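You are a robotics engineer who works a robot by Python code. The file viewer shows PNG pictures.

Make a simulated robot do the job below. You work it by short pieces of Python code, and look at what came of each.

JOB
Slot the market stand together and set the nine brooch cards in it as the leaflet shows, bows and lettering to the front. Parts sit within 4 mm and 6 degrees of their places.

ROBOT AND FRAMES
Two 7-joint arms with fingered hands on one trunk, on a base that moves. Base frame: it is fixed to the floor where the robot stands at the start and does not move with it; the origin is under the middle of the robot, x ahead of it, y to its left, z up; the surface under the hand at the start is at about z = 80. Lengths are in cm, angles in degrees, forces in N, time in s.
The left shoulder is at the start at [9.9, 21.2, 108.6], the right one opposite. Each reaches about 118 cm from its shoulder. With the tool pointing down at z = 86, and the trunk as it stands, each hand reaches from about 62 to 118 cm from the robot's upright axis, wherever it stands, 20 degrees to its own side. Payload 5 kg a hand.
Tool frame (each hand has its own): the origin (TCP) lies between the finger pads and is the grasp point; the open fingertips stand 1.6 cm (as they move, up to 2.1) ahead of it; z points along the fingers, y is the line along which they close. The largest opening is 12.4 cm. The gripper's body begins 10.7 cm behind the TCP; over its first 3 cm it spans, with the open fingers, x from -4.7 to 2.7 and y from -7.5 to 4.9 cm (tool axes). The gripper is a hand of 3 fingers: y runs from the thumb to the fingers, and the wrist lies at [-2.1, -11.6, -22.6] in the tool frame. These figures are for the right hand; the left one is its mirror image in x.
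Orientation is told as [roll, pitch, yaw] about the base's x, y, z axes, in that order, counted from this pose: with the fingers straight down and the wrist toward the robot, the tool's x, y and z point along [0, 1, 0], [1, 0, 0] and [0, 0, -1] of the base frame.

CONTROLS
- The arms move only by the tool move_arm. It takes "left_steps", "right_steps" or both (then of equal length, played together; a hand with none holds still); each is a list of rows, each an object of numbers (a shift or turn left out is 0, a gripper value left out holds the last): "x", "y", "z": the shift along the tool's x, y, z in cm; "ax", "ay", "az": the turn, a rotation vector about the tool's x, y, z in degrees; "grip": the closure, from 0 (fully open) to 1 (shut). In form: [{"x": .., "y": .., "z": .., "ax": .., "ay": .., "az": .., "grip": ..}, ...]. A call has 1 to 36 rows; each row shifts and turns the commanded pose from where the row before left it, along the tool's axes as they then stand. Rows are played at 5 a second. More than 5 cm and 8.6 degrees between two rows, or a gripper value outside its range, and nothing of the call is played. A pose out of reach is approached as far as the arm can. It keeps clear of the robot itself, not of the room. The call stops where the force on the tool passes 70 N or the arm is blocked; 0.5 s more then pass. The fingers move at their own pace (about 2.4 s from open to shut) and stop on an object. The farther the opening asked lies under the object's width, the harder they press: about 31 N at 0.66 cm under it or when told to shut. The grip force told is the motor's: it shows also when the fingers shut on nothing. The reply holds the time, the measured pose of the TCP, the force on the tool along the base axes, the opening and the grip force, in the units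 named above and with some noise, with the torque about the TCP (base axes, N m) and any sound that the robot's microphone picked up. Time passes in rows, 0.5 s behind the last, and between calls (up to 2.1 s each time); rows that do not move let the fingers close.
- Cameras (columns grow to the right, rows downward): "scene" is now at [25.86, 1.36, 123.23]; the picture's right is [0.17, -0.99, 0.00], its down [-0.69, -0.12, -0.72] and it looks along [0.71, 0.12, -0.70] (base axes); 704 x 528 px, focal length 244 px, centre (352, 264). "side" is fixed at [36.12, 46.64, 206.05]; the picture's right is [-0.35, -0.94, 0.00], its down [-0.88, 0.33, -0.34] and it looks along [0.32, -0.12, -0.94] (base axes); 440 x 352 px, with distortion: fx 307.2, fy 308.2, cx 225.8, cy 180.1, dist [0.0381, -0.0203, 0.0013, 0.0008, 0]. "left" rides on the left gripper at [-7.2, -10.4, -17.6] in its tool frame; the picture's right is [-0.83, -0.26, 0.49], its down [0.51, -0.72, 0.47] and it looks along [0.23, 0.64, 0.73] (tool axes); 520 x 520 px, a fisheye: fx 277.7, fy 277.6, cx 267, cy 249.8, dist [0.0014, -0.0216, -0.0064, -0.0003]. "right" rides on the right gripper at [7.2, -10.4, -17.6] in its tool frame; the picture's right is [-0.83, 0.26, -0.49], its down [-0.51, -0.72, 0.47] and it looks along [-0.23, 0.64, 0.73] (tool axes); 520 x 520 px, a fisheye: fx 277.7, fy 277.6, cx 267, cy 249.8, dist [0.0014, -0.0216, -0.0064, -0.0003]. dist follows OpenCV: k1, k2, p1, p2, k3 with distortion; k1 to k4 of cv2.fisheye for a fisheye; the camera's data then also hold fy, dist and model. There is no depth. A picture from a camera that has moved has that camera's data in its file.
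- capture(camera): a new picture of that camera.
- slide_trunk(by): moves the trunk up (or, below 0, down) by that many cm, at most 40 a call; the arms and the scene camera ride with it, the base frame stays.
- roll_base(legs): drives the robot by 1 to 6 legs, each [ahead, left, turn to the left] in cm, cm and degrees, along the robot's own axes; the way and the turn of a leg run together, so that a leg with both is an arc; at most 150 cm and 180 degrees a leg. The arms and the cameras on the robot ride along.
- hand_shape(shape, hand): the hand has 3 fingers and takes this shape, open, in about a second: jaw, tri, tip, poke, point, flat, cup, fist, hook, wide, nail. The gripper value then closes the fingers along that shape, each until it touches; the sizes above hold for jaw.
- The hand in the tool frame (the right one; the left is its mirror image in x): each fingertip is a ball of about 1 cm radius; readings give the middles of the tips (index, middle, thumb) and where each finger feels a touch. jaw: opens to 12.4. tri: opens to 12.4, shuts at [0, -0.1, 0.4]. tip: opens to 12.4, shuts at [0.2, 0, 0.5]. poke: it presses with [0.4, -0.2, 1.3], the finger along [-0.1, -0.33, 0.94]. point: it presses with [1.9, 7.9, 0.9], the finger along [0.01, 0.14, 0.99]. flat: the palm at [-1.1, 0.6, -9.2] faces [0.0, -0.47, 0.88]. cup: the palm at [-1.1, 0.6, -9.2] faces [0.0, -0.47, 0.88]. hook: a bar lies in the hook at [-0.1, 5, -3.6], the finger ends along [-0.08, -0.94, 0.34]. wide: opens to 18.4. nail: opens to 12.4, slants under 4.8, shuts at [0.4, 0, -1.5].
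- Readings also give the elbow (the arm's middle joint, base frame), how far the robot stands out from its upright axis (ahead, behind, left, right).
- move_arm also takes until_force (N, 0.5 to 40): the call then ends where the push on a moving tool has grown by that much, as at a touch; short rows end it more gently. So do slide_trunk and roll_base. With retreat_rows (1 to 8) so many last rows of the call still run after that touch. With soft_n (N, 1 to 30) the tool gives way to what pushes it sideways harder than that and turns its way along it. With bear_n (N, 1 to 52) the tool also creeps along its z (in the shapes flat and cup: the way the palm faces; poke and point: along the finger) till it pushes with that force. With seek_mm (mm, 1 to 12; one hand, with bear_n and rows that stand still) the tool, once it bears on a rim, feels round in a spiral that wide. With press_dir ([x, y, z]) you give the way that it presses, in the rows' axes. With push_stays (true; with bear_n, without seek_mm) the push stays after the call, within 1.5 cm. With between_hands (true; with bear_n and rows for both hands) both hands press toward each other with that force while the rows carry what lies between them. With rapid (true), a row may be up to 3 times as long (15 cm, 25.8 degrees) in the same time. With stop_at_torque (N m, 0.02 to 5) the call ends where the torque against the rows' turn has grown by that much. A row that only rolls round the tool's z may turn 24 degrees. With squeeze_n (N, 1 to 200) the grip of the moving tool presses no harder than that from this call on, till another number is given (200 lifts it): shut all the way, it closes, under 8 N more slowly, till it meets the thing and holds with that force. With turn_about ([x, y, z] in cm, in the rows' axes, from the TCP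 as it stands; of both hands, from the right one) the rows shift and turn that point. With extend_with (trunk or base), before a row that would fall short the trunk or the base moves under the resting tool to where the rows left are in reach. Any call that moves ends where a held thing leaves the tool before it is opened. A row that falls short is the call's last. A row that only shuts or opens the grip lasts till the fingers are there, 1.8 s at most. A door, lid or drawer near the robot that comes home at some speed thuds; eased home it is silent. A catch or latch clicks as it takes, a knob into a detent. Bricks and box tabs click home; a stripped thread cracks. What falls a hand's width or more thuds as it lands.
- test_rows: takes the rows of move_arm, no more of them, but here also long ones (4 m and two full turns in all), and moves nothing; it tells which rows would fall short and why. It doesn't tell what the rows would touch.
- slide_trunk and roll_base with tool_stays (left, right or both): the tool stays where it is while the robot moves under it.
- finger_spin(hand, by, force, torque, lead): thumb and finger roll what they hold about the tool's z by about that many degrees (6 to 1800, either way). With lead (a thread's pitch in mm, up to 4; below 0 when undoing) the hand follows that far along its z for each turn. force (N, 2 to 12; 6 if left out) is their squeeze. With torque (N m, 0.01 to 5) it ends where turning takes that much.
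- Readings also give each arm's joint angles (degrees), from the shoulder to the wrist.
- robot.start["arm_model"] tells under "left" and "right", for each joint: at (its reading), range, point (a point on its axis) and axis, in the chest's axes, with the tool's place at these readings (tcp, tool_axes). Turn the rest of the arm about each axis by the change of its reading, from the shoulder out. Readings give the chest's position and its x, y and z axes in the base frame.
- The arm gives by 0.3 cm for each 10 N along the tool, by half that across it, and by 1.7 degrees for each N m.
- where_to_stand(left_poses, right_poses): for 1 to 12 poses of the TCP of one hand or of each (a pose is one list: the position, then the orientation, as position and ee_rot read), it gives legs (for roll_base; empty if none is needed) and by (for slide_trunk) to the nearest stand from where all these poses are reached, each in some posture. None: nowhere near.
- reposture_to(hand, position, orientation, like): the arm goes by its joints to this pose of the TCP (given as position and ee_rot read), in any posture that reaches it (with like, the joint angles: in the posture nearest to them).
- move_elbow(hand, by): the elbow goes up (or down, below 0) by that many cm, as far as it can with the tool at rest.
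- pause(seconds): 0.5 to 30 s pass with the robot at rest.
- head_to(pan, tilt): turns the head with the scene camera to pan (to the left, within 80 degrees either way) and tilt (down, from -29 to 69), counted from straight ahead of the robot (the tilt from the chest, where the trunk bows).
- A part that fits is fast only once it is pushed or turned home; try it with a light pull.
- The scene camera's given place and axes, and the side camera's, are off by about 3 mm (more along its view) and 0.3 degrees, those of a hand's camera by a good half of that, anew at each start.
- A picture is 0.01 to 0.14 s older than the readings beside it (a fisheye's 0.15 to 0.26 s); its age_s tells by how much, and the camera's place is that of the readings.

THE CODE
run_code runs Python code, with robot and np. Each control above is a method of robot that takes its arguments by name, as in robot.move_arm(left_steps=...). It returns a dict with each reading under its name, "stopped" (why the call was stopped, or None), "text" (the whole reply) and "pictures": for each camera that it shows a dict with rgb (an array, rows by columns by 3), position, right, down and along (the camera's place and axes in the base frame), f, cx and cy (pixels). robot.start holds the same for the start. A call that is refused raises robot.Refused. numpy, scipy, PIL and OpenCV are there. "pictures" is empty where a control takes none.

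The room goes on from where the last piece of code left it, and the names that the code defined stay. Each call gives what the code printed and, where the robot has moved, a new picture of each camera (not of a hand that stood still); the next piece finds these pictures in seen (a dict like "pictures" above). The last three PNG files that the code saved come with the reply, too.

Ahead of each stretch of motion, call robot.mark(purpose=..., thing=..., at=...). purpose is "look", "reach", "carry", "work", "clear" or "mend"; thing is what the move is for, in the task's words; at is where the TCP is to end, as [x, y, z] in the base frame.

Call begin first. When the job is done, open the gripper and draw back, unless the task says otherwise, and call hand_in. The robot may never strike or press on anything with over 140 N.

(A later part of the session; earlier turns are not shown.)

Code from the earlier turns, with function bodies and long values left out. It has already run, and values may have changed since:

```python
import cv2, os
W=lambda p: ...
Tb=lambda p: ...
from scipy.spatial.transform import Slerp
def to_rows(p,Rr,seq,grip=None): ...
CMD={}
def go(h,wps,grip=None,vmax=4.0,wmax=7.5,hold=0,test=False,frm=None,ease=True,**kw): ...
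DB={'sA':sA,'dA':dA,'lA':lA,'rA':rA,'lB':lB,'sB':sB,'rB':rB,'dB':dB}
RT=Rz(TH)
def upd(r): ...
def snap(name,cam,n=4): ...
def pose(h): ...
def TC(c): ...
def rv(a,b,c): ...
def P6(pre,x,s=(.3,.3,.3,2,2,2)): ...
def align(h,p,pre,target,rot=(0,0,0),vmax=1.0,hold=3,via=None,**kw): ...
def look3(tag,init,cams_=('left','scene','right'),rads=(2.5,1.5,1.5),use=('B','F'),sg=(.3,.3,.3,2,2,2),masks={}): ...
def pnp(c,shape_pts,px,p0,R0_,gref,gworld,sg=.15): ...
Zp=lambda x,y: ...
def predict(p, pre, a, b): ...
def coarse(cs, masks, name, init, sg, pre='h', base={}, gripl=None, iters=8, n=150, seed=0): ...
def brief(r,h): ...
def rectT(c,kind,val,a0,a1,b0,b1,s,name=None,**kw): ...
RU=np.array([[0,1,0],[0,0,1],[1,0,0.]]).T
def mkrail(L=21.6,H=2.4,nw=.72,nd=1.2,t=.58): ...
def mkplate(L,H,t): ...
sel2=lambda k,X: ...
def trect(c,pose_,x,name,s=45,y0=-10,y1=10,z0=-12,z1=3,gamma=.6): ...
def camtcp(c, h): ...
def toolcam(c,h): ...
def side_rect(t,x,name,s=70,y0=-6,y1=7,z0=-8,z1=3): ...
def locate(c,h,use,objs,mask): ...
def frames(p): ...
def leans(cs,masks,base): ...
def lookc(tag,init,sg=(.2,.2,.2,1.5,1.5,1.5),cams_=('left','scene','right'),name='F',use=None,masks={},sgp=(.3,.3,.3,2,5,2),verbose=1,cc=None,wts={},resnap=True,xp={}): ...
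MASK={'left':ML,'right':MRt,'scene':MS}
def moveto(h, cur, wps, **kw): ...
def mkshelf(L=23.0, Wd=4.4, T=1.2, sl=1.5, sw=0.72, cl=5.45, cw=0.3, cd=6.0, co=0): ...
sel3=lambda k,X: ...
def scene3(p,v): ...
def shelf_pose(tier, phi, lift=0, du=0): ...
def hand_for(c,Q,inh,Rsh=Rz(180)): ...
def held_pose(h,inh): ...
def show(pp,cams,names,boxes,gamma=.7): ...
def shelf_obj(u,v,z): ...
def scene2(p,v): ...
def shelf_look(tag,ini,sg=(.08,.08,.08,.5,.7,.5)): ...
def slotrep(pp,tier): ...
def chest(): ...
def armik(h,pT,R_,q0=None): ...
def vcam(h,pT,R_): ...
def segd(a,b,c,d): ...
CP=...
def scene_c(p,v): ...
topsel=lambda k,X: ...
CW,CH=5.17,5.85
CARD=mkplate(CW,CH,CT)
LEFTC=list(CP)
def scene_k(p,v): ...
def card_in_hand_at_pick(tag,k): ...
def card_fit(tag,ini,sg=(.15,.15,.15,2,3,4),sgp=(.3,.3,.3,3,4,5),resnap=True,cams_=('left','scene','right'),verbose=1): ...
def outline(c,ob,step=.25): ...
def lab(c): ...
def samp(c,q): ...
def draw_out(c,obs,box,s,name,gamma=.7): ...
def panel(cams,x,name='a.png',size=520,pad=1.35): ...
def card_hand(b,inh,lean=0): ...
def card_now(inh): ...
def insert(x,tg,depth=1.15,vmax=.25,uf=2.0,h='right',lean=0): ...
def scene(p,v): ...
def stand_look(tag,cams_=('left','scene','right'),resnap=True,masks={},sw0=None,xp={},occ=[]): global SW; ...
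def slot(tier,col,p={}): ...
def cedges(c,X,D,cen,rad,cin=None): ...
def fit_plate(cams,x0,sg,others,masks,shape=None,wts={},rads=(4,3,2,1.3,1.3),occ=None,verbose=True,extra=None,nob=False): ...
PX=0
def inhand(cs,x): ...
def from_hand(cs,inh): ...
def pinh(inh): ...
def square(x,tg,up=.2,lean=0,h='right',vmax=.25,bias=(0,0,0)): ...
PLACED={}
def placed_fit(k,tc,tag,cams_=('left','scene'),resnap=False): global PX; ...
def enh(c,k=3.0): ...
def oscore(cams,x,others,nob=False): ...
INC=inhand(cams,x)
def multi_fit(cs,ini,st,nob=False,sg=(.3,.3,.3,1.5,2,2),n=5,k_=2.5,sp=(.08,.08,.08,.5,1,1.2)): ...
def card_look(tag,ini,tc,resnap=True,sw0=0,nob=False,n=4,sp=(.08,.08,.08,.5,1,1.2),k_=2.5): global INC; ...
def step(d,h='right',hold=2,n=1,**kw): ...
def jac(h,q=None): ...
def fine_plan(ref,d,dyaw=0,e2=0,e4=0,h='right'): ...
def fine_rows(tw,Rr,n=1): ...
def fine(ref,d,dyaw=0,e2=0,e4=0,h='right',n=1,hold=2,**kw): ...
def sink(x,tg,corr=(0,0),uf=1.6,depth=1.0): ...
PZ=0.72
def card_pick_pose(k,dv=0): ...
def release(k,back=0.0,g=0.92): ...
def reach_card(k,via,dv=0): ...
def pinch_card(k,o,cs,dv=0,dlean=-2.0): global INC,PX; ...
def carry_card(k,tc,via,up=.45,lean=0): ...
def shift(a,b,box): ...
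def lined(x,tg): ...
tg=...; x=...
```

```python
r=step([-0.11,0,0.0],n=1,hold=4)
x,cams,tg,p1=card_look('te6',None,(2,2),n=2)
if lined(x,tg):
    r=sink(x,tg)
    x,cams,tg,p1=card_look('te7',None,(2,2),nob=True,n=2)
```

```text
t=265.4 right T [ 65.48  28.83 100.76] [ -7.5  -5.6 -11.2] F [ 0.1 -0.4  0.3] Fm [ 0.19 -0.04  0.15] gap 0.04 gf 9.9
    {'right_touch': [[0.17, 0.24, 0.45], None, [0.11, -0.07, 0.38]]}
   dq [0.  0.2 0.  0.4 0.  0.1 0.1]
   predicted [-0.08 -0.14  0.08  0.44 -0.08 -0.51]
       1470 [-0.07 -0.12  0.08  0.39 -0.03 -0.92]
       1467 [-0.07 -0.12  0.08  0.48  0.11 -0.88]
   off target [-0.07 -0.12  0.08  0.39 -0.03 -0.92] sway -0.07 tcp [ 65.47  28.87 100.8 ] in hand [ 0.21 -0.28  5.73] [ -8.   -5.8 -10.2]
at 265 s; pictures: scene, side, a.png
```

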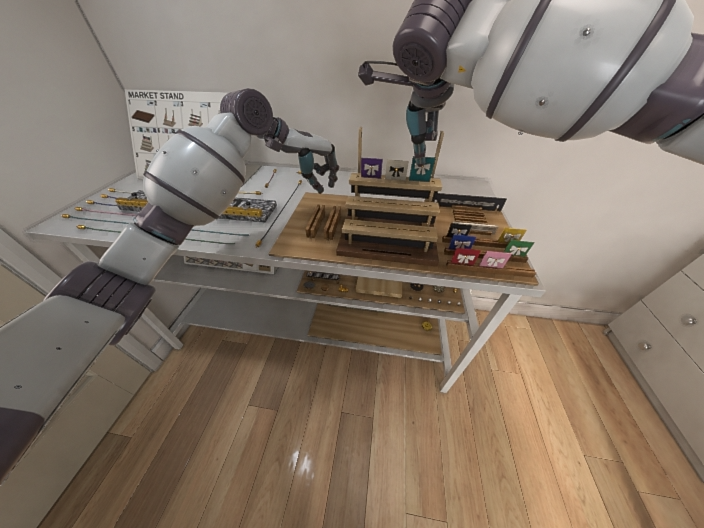

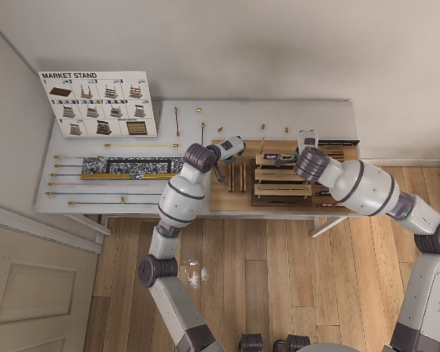

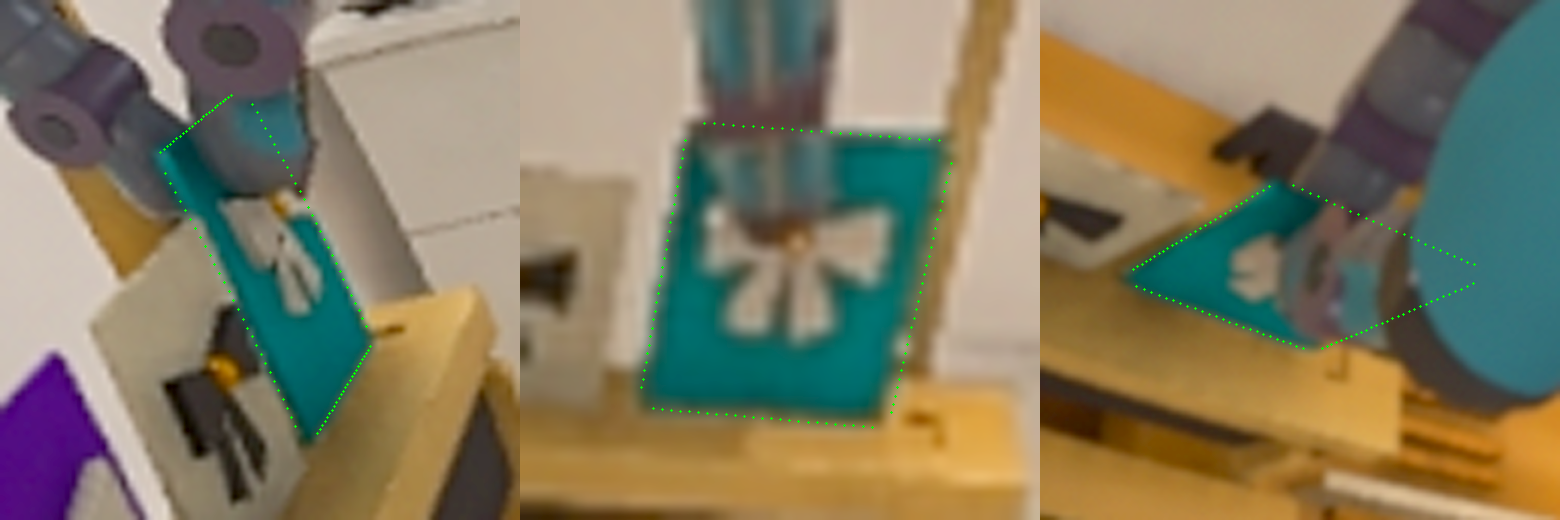

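```python
r=step([0.06,0.10,0.0],n=5,hold=3)
x,cams,tg,p1=card_look('te7',None,(2,2),n=2)
if lined(x,tg):
    r=sink(x,tg)
    x,cams,tg,p1=card_look('te8',None,(2,2),nob=True,n=2)
```

```text
t=267.1 right T [ 65.49  28.94 100.71] [ -7.5  -5.6 -11.2] F [ 0.1 -1.3 -0.3] Fm [ 0.1  -0.34 -0.02] gap 0.04 gf 9.8
    {'right_touch': [[0.24, 0.15, 0.51], None, [0.19, -0.1, 0.41]]}
   dq [ 0.  -0.2  0.  -0.2  0.   0.   0. ]
   predicted [ 0.01  0.01  0.08  0.37 -0.02 -0.92]
       1381 [ 0.01  0.02  0.08  0.58 -0.03 -0.97]
       1381 [ 0.01  0.02  0.08  0.56  0.01 -0.94]
   off target [ 0.01  0.02  0.08  0.58 -0.03 -0.97] sway -0.07 tcp [ 65.56  28.99 100.8 ] in hand [ 0.22 -0.29  5.74] [ -8.2  -5.8 -10.1]
t=268.9 right T [65.47 28.99 99.6 ] [ -7.6  -5.6 -11.2] F [0.9 0.9 0.6] Fm [ 0.36 -0.51  0.96] gap 0.04 gf 10.4
    {'right_touch': [[0.17, 0.16, 0.5], None, [0.12, -0.18, 0.42]]}
   predicted [-0.05  0.01 -1.04  0.53 -0.04 -0.96]
       830 [-0.01  0.09 -0.97  0.56 -0.25 -0.11]
       811 [-0.08  0.17 -1.01 -0.51  0.88 -0.3 ]
   off target [-0.01  0.09 -0.97  0.56 -0.25 -0.11] sway -0.16 tcp [65.49 29.02 99.68] in hand [ 0.29 -0.25  5.66] [ -8.3  -5.6 -11. ]
at 269 s; pictures: scene, right, side, a.png
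```

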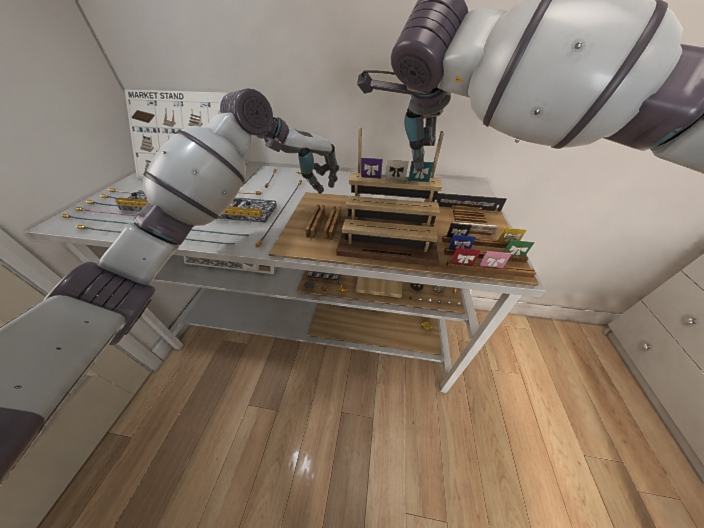

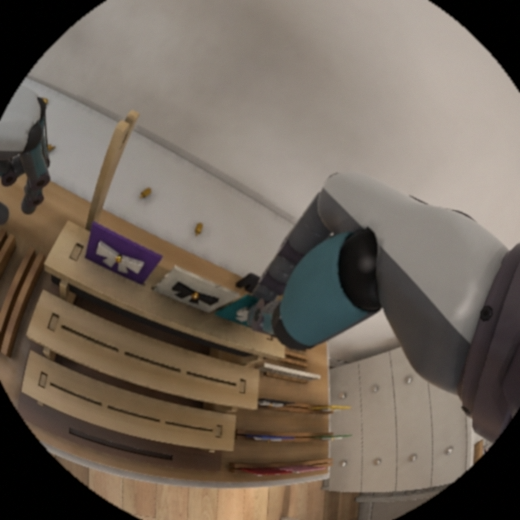

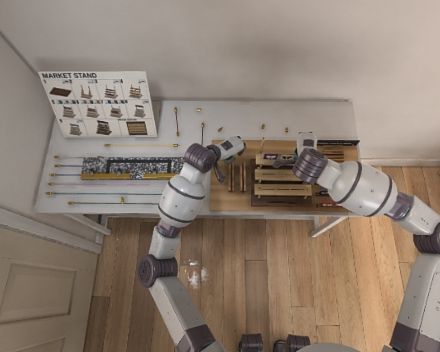

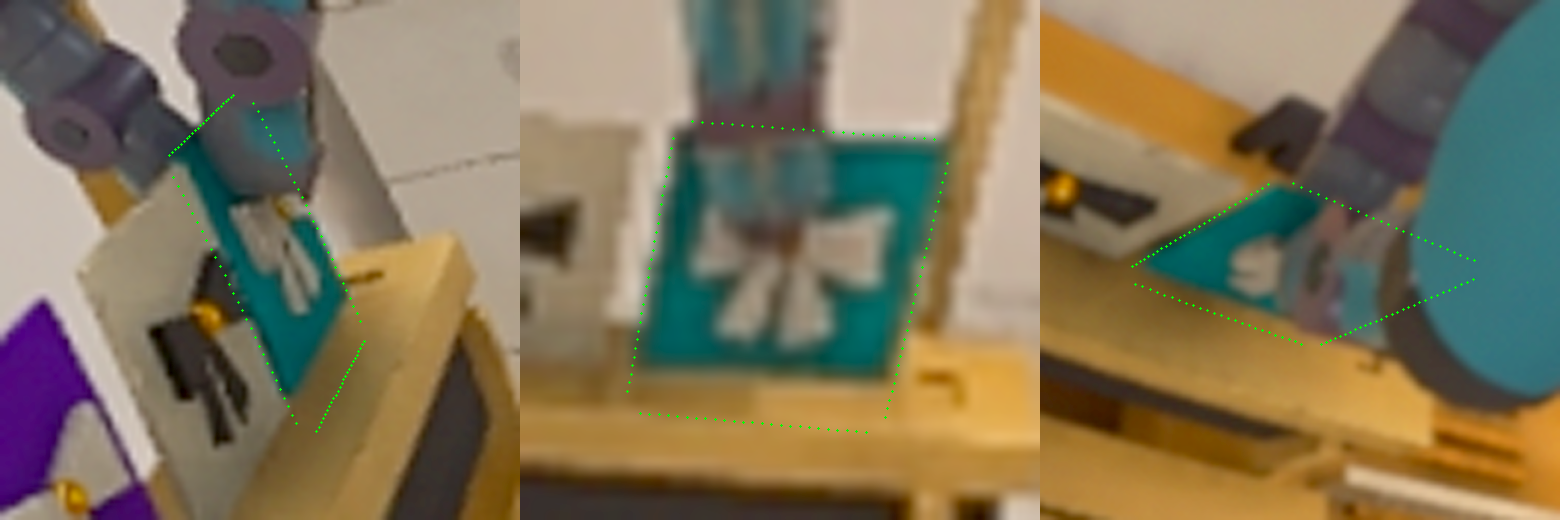

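```python
r=release('teal')
RC=RT@e2R([0,-6.5,-10.5])
Rk=CMD['right'][1]
def reach_card(k,via,dv=0):
    pP,_=card_pick_pose(k,dv)
    robot.mark(purpose='reach',thing=k+' card',at=list(W(pP)))
    r=go('right',[(v if isinstance(v,tuple) else (v,RC)) for v in via]+[(pP+[0,0,3.5],RC),(pP,RC)],grip=0.87,vmax=4,hold=2,frm=CMD['right'])
    print('   tips',r['right_fingertips'],r.get('right_touch'))
    snap('rpk','right'); snap('lpk','left'); snap('spk','scene')
    return card_in_hand_at_pick('pk',k)
o,cs=reach_card('yellow',[([61,29,103.2],Rk),[59.5,17,100]])
draw(cs['r'],[o[k] for k in LEFTC],(90,180,370,400),4,'r.png',MASK['right'],.7,list(o.values()))
xx,c_=placed_fit('teal',(2,2),'pk'); panel(c_,xx,'b.png')
```

```text
open 1.07 None
t=271.4 right T [ 65.51  29.01 102.49] [ -7.6  -5.6 -11.2] F [-0.1 -0.5  0.5] gap 1.14 gf 0.0
t=274.2 right T [60.28  3.31 87.01] [ -0.2  -6.7 -10.4] F [-0.6 -0.2  0.2] Fm [-0.03  0.04 -0.16] gap 1.61 gf 0.0
   tips [[0.28, 1.81, 0.45], [-1.35, -0.39, -5.72], [-0.03, -1.9, 0.35]] None
tcp by camera [60.32  3.31 87.18] [ -0.6  -6.7 -10.5]  pinch point [60.64  3.29 86.07]  in tool [0.05 0.18 1.14] {'u': np.float64(-0.01), 'v': np.float64(-0.1), 'b': np.float64(-0.58)}
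plate [65.74 28.47 94.03  0.14 -1.45  0.14] sd [0.04 0.06 0.03 0.57 0.69 0.42] {'left': '40/0.05', 'scene': '57/0.15'}
   teal off [ 0.03  0.05 -0.97] tilt [ 0.1 -1.5  0.1] sway -0.11
at 274 s; pictures: scene, right, side, r.png, b.png
```

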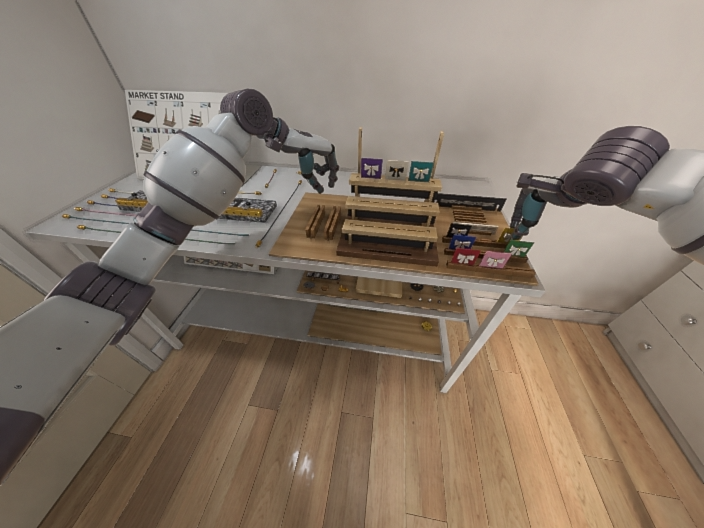

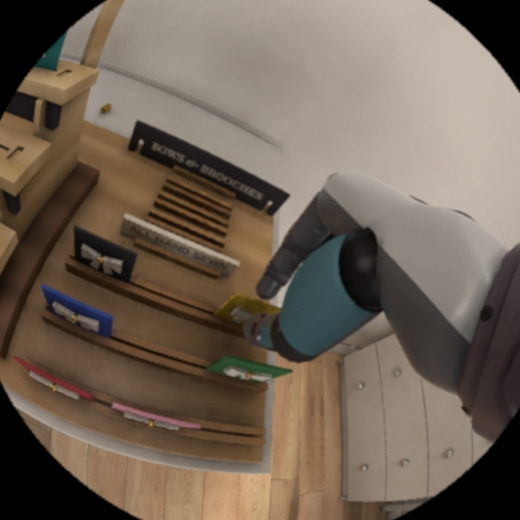

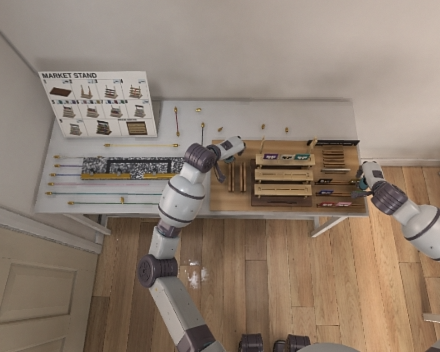

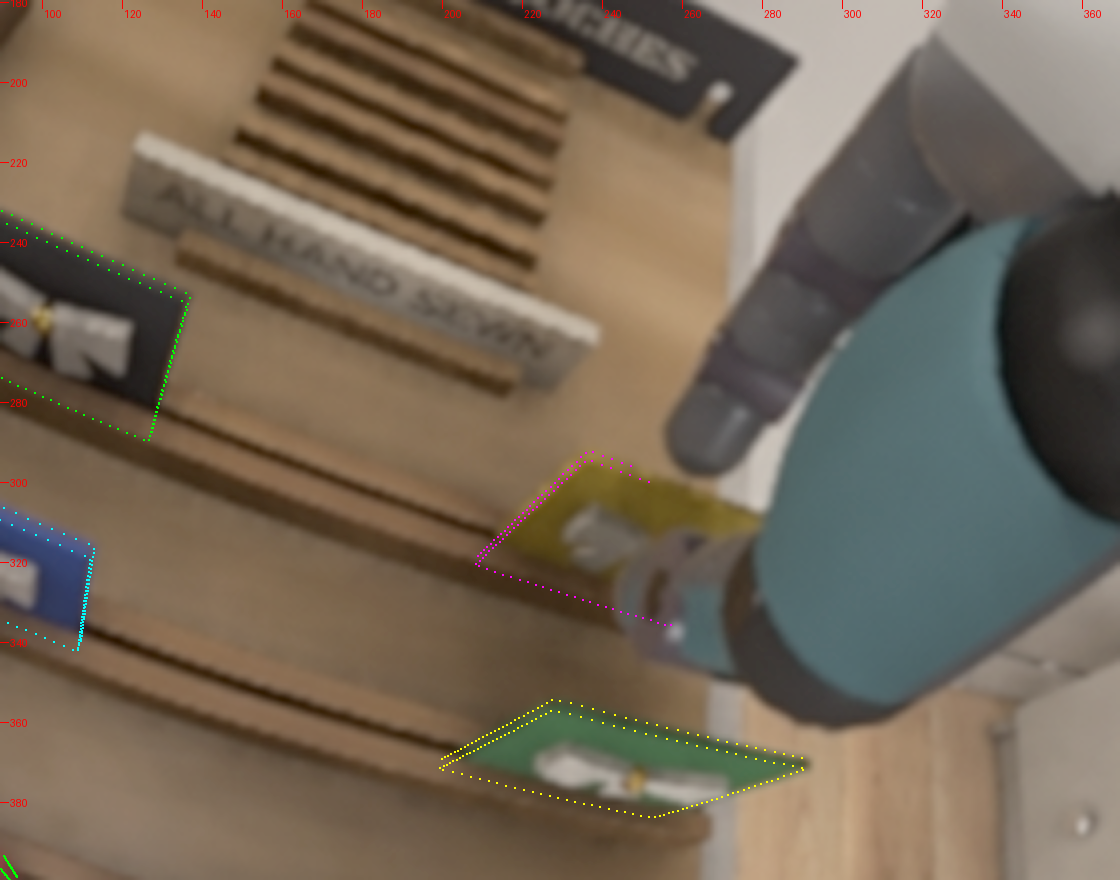

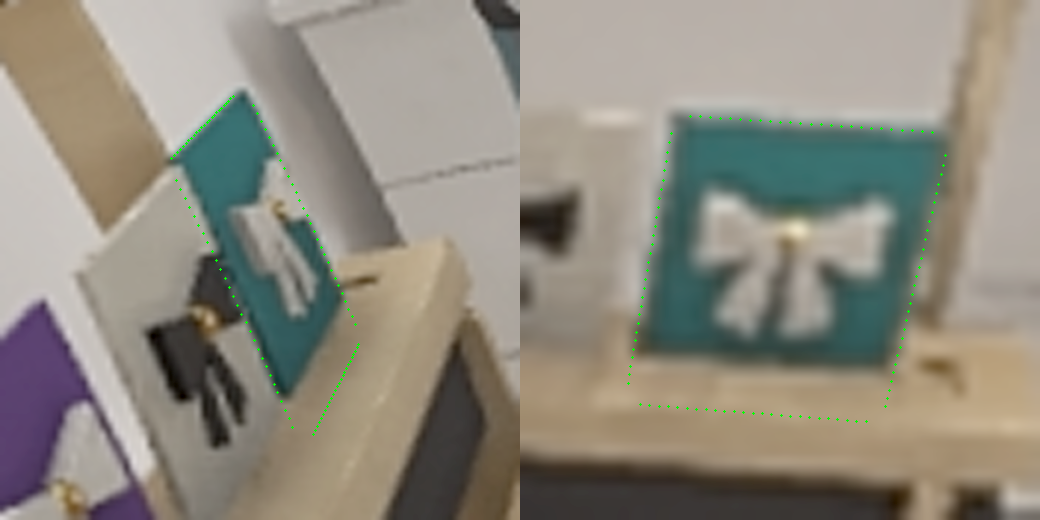

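```python
def carry_card(k,tc,via,up=.4,lean=0):
    tg=slot(*tc); pH,RH=card_hand(tg+[0,0,up],INC,lean); p,R0_=pose('right'); p=Tb(p)
    robot.mark(purpose='carry',thing=k+' card',at=list(W(pH-[0,0,up+1])))
    r=go('right',[(p+[0,0,2],R0_)],vmax=1.5,ease=False,frm=(W(p),R0_))
    wp=[(p+[0,0.3,7.3],R0_)]+[(v,RH) for v in via(pH)]+[(pH+[0,0,.8],RH),(pH,RH)]
    r=go('right',wp,vmax=3.8,hold=4,frm=CMD['right']); return r
r=pinch_card('yellow',o,cs,dlean=0)
r=carry_card('yellow',(1,0),lambda pH:[[58.5,14,98.3],[58.5,30,98.6],pH+[-1.3,-1.5,1.4]])
x,cams,tg,p1=card_look('ye1',None,(1,0),n=5,sp=(.15,.12,.1,1,2,1.5))
```

```text
t=276.2 right T [60.51  3.17 86.5 ] [ -0.3  -6.7 -10.5] F [-0.8 -0.5  0.3] Fm [-0.99 -0.28 -0.03] gap 0.24 gf 10.0
    {'right_touch': [[0.21, 0.1, 0.43], None, [0.1, -0.55, 0.81]]}
   corr [-0.1   0.15  0.42] [[0.43, 0.73, 0.47], [-1.24, -0.5, -6.82], [0.02, -1.05, 0.19]]
   expect [ 0.2  -0.58  5.64] [ -0.6  -6.7 -10.5]
t=277.0 right T [60.7   3.15 88.54] [ -0.2  -6.7 -10.5] F [-0.3  0.3  0.6] gap 0.24 gf 9.6
    {'right_touch': [[0.24, 0.0, 0.54], None, [0.11, -0.23, 0.51]]}
t=280.7 right T [61.05 40.09 96.96] [ -0.2  -6.8 -10.5] F [-0.3 -0.   0.4] Fm [-0.08 -0.06 -0.26] gap 0.03 gf 10.5
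    {'right_touch': [[0.2, 0.03, 0.52], None, [0.16, -0.35, 0.49]]}
   predicted [ 0.48 -0.12  0.31  0.15 -0.04 -0.04]
       1592 [ 0.88  0.16  0.52  0.98 -6.01  0.82]
       1405 [ 0.85  0.07  0.66  1.33 -3.37  1.09]
       1313 [ 0.78  0.21  0.4   1.66 -4.24  1.23]
       1211 [ 0.23 -0.09  0.05  0.57  0.84  0.27]
       1038 [ 0.5  -0.1   0.09 -0.4   1.59  2.31]
   off target [ 0.78  0.21  0.4   1.66 -4.24  1.23] sway -0.11 tcp [61.16 40.19 96.96] in hand [ 0.58 -0.34  5.57] [ -2.9  -2.9 -11.5]
at 281 s; pictures: scene, right, side, a.png
```

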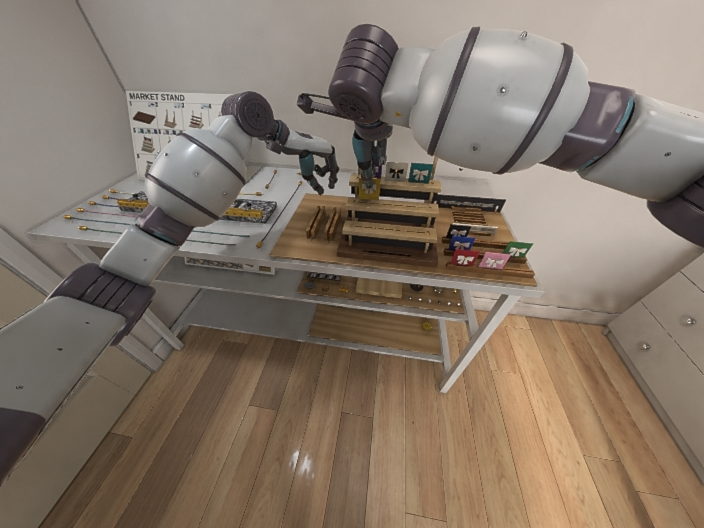

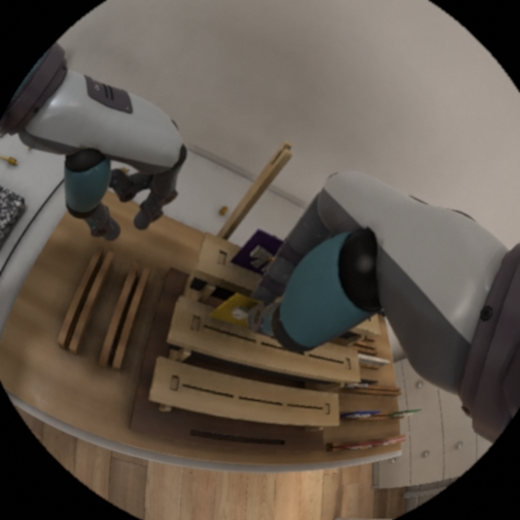

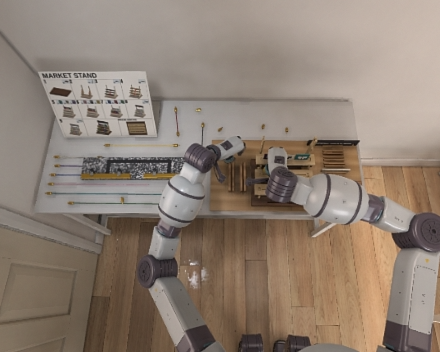

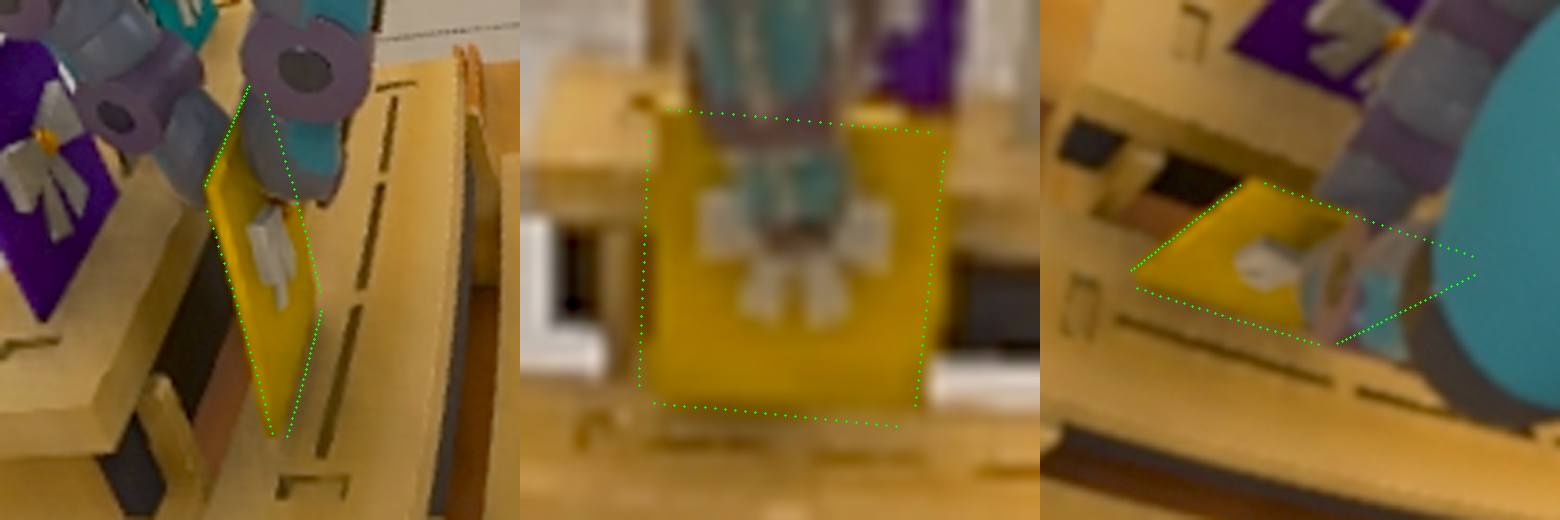

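```python
def card_look(tag,ini,tc,resnap=True,sw0=0,nob=False,n=4,sp=(.08,.08,.08,.5,1,1.2),k_=2.5,wide=False):
    global INC
    i0=card_now(INC) if ini is None else ini
    p1,cs=stand_look(tag,resnap=resnap,sw0=sw0,occ=[(CARD,np.array(i0[:3]),rv(*i0[3:])@RU)]+list(PLACED.values())); st=list(scene(p1,'').values())+list(PLACED.values())
    if ini is None: ini=from_hand(cs,INC)
    tg=slot(*tc,p1); T6=np.r_[tg,0,0,0]; print('   predicted',(ini-T6).round(2))
    if wide:
        out=[]
        for b in(0,-2.5,-5,-7.5,2.5):
            i2=np.array(ini)+[-np.radians(b)*5.2,0,0,0,b,0]; o_,ce=multi_fit(cs,i2,st,nob=nob,n=2,sp=sp,k_=k_); out+=o_
        ini=max(out,key=lambda a:a[0])[1]; print('   wide',[round(a[0]) for a in out])
    out,ce=multi_fit(cs,ini,st,nob=nob,n=n,sp=sp,k_=k_)
    for s_,xi in out: print('      ',round(s_),(xi-T6).round(2))
    top=max(a[0] for a in out); X=np.array([o[1] for o in out if o[0]>.97*top]); d=(np.abs(X[:,None]-X[None])/[.1,.1,.1,1,1,1]).sum((1,2)); x=X[d.argmin()]
    INC=inhand(cs,x)
    print('   off target',(x-T6).round(2),'sway',round(p1['sw'],2),'tcp',camtcp(cs['right'],'right')[0].round(2),'in hand',pinh(INC)); panel(ce,x)
    return x,cs,tg,p1
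x,cams,tg,p1=card_look('ye1',np.r_[tg+[.88,.16,.52],.98,-6,.82],(1,0),resnap=False,n=4)
def square(x,tg,up=.15,lean=0,h='right',hold=4):
    ref=np.array(x[:3]); Q=rv(0,-lean,0)@rv(*x[3:]).T
    p0,Rr=pose(h); pt=Tb(p0); R1=RT@Q@RT.T@Rr; new=tg+[0,0,up]+Q@(pt-ref)
    ang=np.degrees(Rot.from_matrix(Q).magnitude()); L=np.linalg.norm(new-pt)+ang*.2; n=int(np.clip(np.ceil(L/.2)+2,4,10))
    w=np.minimum(1,.55**np.arange(-n+4,4.)); w[0]*=.6; s=np.cumsum(w)/w.sum(); sl=Slerp([0,1],Rot.from_matrix(np.array([Rr,R1])))
    seq=[(W(pt+(new-pt)*min(a,1)),sl(min(a,1)).as_matrix()) for a in s]; print('   step',(new-pt).round(2),n)
    r=upd(robot.move_arm(**{h+'_steps':to_rows(p0,Rr,seq,None)+[{'x':0.}]*hold})); brief(r,h); return r
r=square(x,tg,up=.2)
x,cams,tg,p1=card_look('ye2',None,(1,0),n=3)
```

```text
predicted [ 0.88  0.16  0.52  0.98 -6.    0.82]
       1582 [ 0.9   0.15  0.6   0.73 -6.73  0.62]
       1581 [ 0.89  0.15  0.6   0.62 -6.69  0.66]
       1583 [ 0.9   0.15  0.59  0.74 -6.69  0.65]
       1586 [ 0.9   0.15  0.59  0.74 -6.7   0.61]
   off target [ 0.9   0.15  0.59  0.74 -6.69  0.65] sway -0.11 tcp [61.16 40.19 96.96] in hand [ 0.54 -0.2   5.39] [ -2.4  -0.3 -11. ]
   step [-0.27 -0.08 -0.35] 10
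t=283.6 right T [60.92 40.21 96.67] [ -2.4  -0.7 -11.3] F [ 0.7 -0.7  0.3] Fm [ 0.28 -0.13 -0.36] gap 0.03 gf 10.2
    {'right_touch': [[0.2, -0.02, 0.43], None, [0.29, -0.39, 0.46]]}
   predicted [ 0.06  0.09  0.19 -0.24 -0.35 -0.24]
       1458 [ 0.09  0.03  0.27 -0.68 -0.9  -0.49]
       1457 [ 0.09  0.03  0.27 -0.72 -0.88 -0.47]
       1459 [ 0.09  0.04  0.27 -0.61 -0.89 -0.48]
   off target [ 0.09  0.03  0.27 -0.68 -0.9  -0.49] sway -0.09 tcp [60.92 40.22 96.59] in hand [ 0.49 -0.16  5.31] [ -2.1   0.3 -10.8]
at 284 s; pictures: scene, right, side, a.png
```

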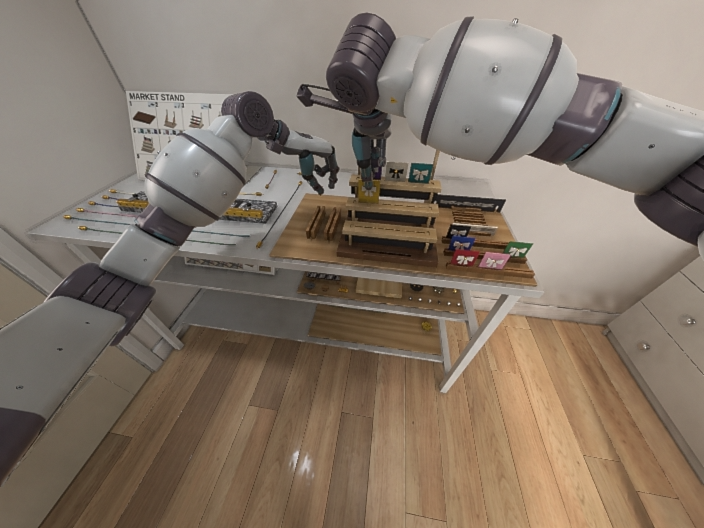

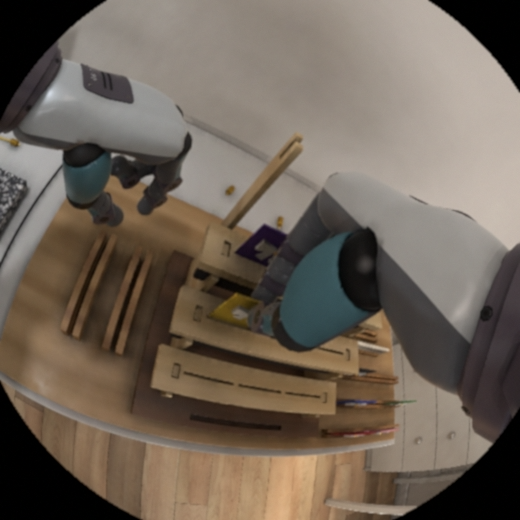

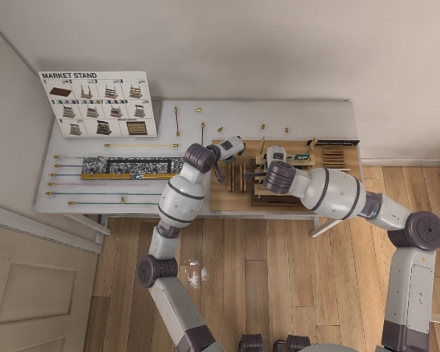

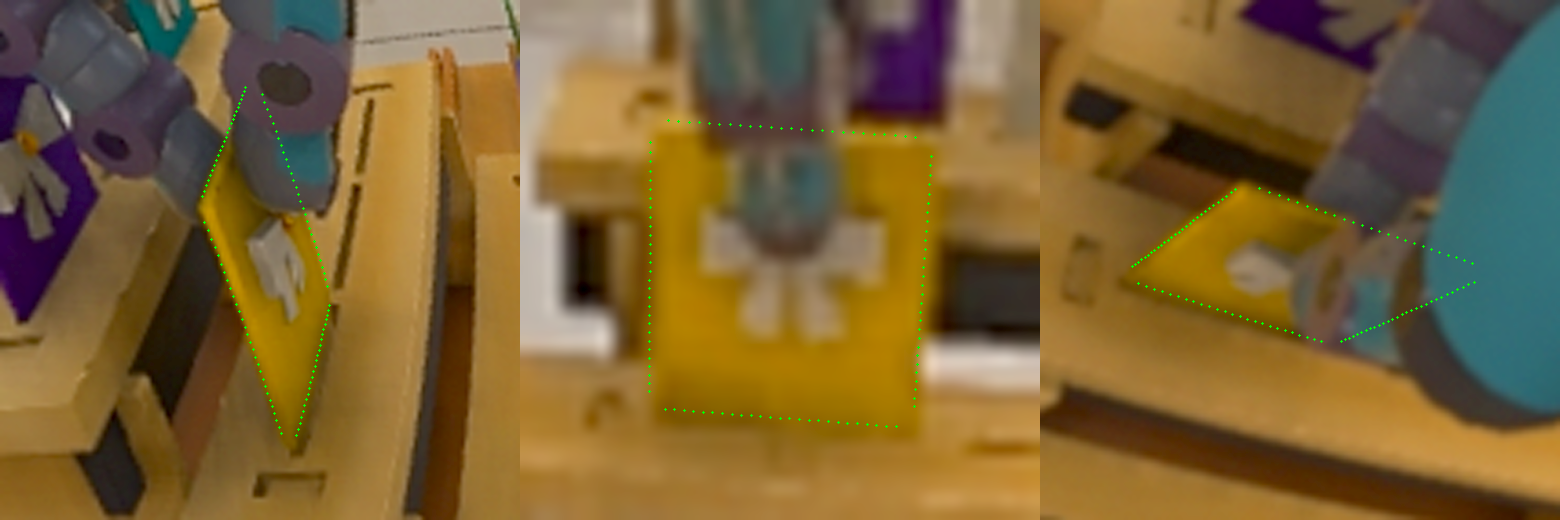

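```python
x,cams,tg,p1=card_look('ye2',None,(1,0),resnap=False,n=3,k_=1.5)
def settle_in(tag,tc,x,tg,k_=2.5,tries=2):
    for i in range(tries+1):
        if lined(x,tg) and x[2]-tg[2]<.25:
            r=sink(x,tg); return card_look(tag+'z',None,tc,nob=True,n=2,k_=k_)
        if i==tries: break
        d=tg-x[:3]+[0,0,.1]; d[2]=min(d[2],0.05)
        if abs(x[5])>.8: r=square(x,tg,up=.12)
        else: r=step(d*[.9,.9,1],n=5,hold=3)
        x,cams,tg,p1=card_look(tag+'s%d'%i,None,tc,n=3,k_=k_)
    return x,cams,tg,p1
x,cams,tg,p1=settle_in('ye',(1,0),x,tg,k_=1.5)
```

```text
predicted [ 0.09  0.03  0.27 -0.67 -0.9  -0.49]
       1478 [ 0.11 -0.03  0.27 -1.42 -0.91 -0.06]
       1477 [ 0.11 -0.03  0.27 -1.48 -0.9  -0.03]
       1477 [ 0.11 -0.02  0.27 -1.36 -0.91 -0.02]
   off target [ 0.11 -0.03  0.27 -1.42 -0.91 -0.06] sway -0.08 tcp [60.92 40.22 96.59] in hand [ 0.43 -0.12  5.31] [ -1.3   0.5 -11.2]
t=285.3 right T [60.63 40.25 96.52] [ -2.6  -0.2 -11.3] F [-0.1  0.7 -0.6] Fm [0.21 0.09 0.  ] gap 0.03 gf 10.0
    {'right_touch': [[0.18, -0.02, 0.48], None, [0.18, -0.26, 0.48]]}
   dq [-0.1 -0.1  0.   0.   0.4  0.2  0.1]
   predicted [-0.17  0.01  0.15 -1.48 -0.39 -0.07]
       1458 [-0.17 -0.01  0.11 -1.54 -0.3  -0.05]
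       1459 [-0.17 -0.01  0.11 -1.66 -0.33 -0.1 ]
       1457 [-0.17 -0.    0.11 -1.49 -0.32 -0.1 ]
   off target [-0.17 -0.01  0.11 -1.54 -0.3  -0.05] sway -0.12 tcp [60.69 40.27 96.46] in hand [ 0.41 -0.12  5.35] [ -1.3   0.4 -11.3]
t=287.0 right T [60.77 40.27 96.46] [ -2.6  -0.2 -11.2] F [-0.1  0.1  0.4] Fm [-0.13 -0.05 -0.5 ] gap 0.01 gf 10.3
    {'right_touch': [[0.25, 0.03, 0.48], None, [0.23, -0.19, 0.32]]}
   dq [ 0.   0.   0.  -0.1  0.  -0.1 -0.1]
   predicted [-0.08  0.01  0.08 -1.51 -0.32 -0.04]
       1482 [-0.08 -0.04  0.08 -1.91  0.19 -0.49]
       1482 [-0.08 -0.04  0.08 -2.01  0.18 -0.48]
       1482 [-0.08 -0.04  0.08 -1.87  0.19 -0.47]
   off target [-0.08 -0.04  0.08 -1.91  0.19 -0.49] sway -0.09 tcp [60.78 40.28 96.43] in hand [ 0.37 -0.11  5.35] [ -0.8  -0.  -10.8]
at 287 s; pictures: scene, side, a.png
```

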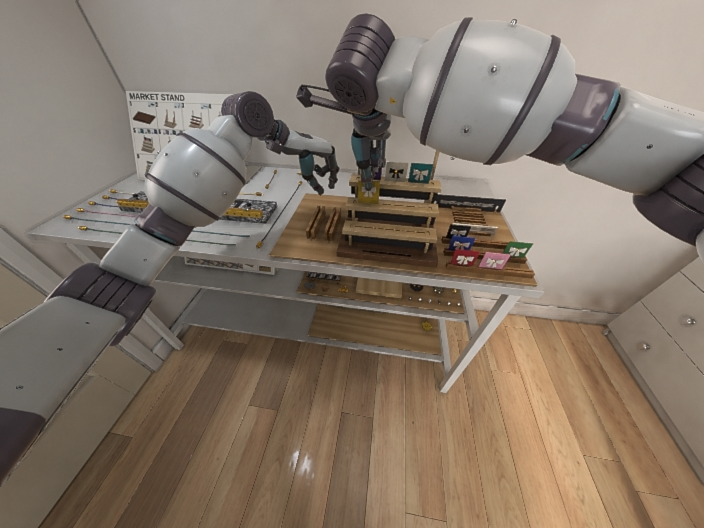

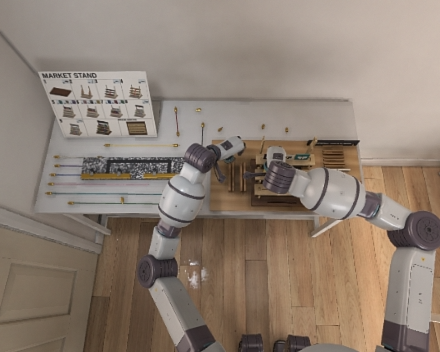

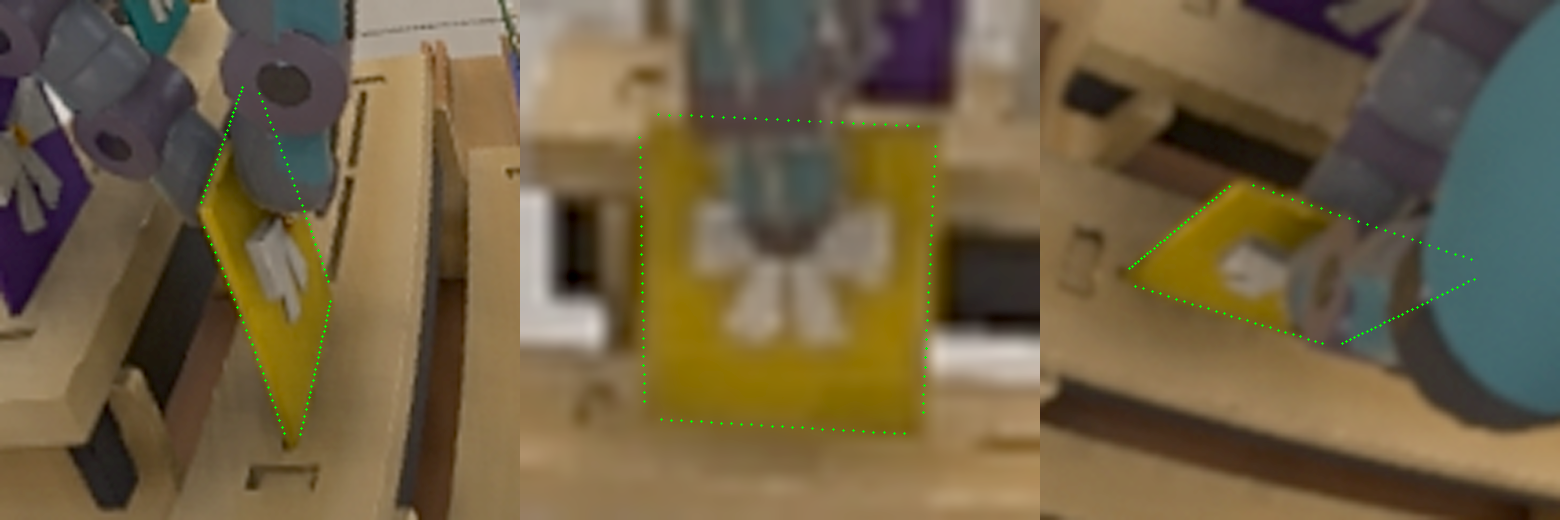

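```python
r=step([0.04,0.04,0.11],n=1,hold=4)
x,cams,tg,p1=card_look('ye3',None,(1,0),n=3,k_=1.5)
if lined(x,tg):
    r=sink(x,tg); x,cams,tg,p1=card_look('yez',None,(1,0),nob=True,n=2,k_=1.5)
```

```text
t=288.1 right T [60.84 40.3  96.63] [ -2.5  -0.2 -11.3] F [-0.1  0.3 -0.2] Fm [-0.18 -0.2  -0.12] gap 0.01 gf 10.0
    {'right_touch': [[0.11, 0.07, 0.5], None, [0.18, -0.22, 0.43]]}
   dq [ 0.1 -0.1  0.  -0.2  0.   0.  -0.1]
   predicted [ 0.02 -0.01  0.18 -1.91  0.21 -0.51]
       1478 [ 0.02 -0.01  0.18 -1.95  0.34 -0.44]
       1478 [ 0.02 -0.01  0.18 -1.93  0.37 -0.42]
       1478 [ 0.02 -0.01  0.18 -1.9   0.38 -0.42]
   off target [ 0.02 -0.01  0.18 -1.93  0.37 -0.42] sway -0.09 tcp [60.89 40.31 96.53] in hand [ 0.36 -0.12  5.35] [ -0.7  -0.2 -10.9]
t=290.3 right T [60.83 40.21 95.52] [ -2.5  -0.2 -11.3] F [-0.8 -0.1  0.8] Fm [ 1.04 -0.03  1.97] gap 0.01 gf 9.5 STOP stopped in row 9 (right hand): the force on the tool changed by as much as was asked; the commanded pose now l
    {'right_touch': [[0.16, 0.1, 0.5], None, [0.18, -0.17, 0.44]]}
   predicted [-0.06 -0.06 -0.88 -1.91  0.35 -0.44]
       970 [-0.01  0.03 -0.85 -1.02 -0.4  -0.43]
       968 [-0.01  0.03 -0.85 -1.09 -0.41 -0.41]
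   off target [-0.01  0.03 -0.85 -1.02 -0.4  -0.43] sway -0.11 tcp [60.81 40.26 95.47] in hand [ 0.46 -0.09  5.33] [ -1.7   0.4 -10.9]
at 290 s; pictures: scene, right, side, a.png
```

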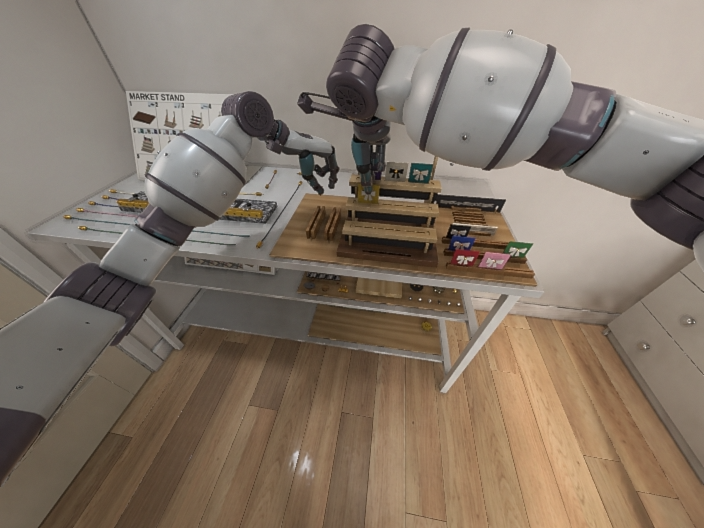

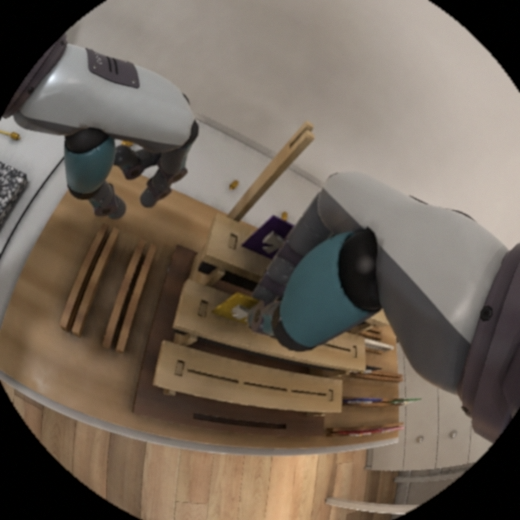

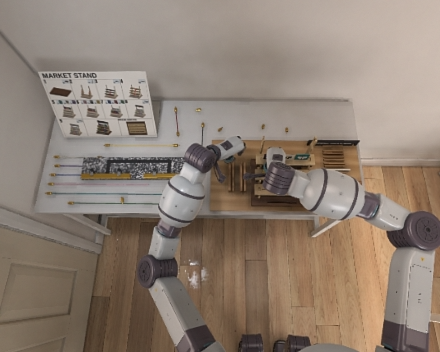

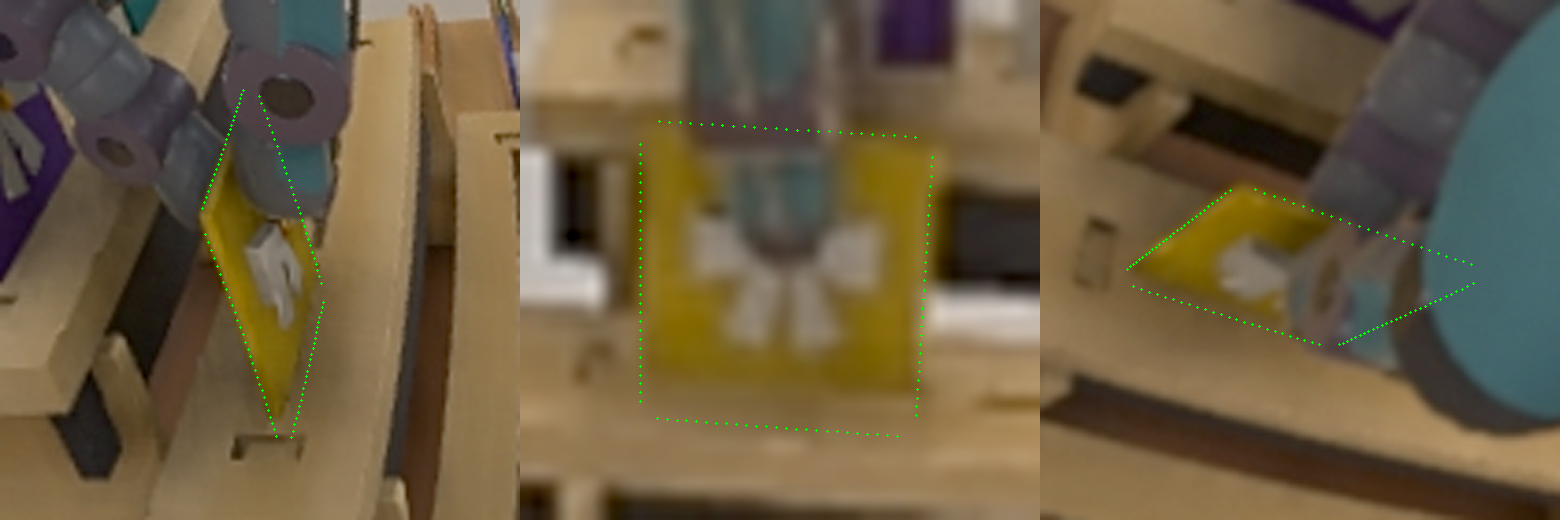

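```python
def release(k,back=1.5,g=0.93):
    p0,R0_=pose('right'); p=Tb(p0)
    robot.mark(purpose='clear',thing=k+' card',at=list(W(p+[-back,0,3.2])))
    r=upd(robot.move_arm(right_steps=[{'grip':g},{'x':0.}])); print('   open',r['right_finger_gap'],r.get('right_touch'))
    r=go('right',[(p+[-.05,0,2.1],R0_),(p+[-back,0,3.2],R0_)],vmax=1.3,ease=False,frm=(p0,R0_)); return r
ZP=86.78
def card_pick_pose(k,dv=0):
    u,v=CP[k]; p=np.array([u+0.08,v-0.04+dv,0])-RT.T@RC@np.array([0.15,-0.0,PZ]); p[2]=ZP-.1; return p,RC
def pinch_card(k,o,cs,dv=0,dlean=0):
    global INC,PX
    pt,Rt=camtcp(cs['r'],'right'); pz=Tb(pose('right')[0])[2]; pt[2]=pz+.05
    top=o[k][1]+o[k][2]@[dv,CH-0.9,0]; cur=Rt.T@(top-pt); d=cur-[0.15,0.03,ZP+.05-86.07]
    if np.abs(d[:2]).max()<.3 and abs(d[2])<.13: d=d*0
    rows=([{'x':d[0],'y':d[1],'z':d[2]}] if d.any() else [])+[{'grip':1.0},{'x':0.},{'x':0.}]
    r=upd(robot.move_arm(right_steps=[{a:float(b) for a,b in w.items()} for w in rows],squeeze_n=10)); brief(r,'right'); print('   corr',d.round(2),r['right_fingertips'])
    Ro=Rt.T@rv(0,dlean,0)@RU; cur=cur-d; cur[1]=0.0
    INC=(cur-Ro@[dv,CH-.9,0],Ro); PX=dv; LEFTC.remove(k); print('   expect',pinh(INC)); return r
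r=release('yellow')
RC=RT@e2R([0,-5.5,-10.5])
o,cs=reach_card('black',[[58,32,99],[58.5,19,97]])
draw(cs['r'],[o[k] for k in LEFTC],(90,180,370,400),4,'r.png',MASK['right'],.7,list(o.values()))
xx,c_=placed_fit('yellow',(1,0),'pk'); panel(c_,xx,'b.png')
```

```text
open 0.97 None
t=293.4 right T [59.26 40.29 98.84] [ -2.6  -0.3 -11.3] F [-0.4 -0.1  0.3] gap 1.01 gf 0.1
t=295.8 right T [60.42 16.3  86.38] [ -0.1  -5.6 -10.5] F [ 0.8 -1.   0.1] Fm [ 0.37  0.13 -0.39] gap 1.54 gf 0.0
   tips [[0.16, 1.89, 0.56], [-1.31, -0.35, -5.68], [-0.02, -1.93, 0.35]] None
tcp by camera [60.43 16.31 86.48] [ -0.1  -5.6 -10.4]  pinch point [60.59 16.38 86.07]  in tool [0.1  0.11 0.42] {'u': np.float64(0.0), 'v': np.float64(0.03), 'b': np.float64(-1.27)}
plate [60.82 40.46 90.09 -0.15 -0.8  -0.57] sd [0.03 0.05 0.05 0.66 0.49 0.31] {'left': '52/0.07', 'scene': '61/0.15'}
   yellow off [ 0.01  0.02 -0.9 ] tilt [-0.2 -0.8 -0.6] sway -0.13
at 296 s; pictures: scene, right, side, r.png, b.png
```

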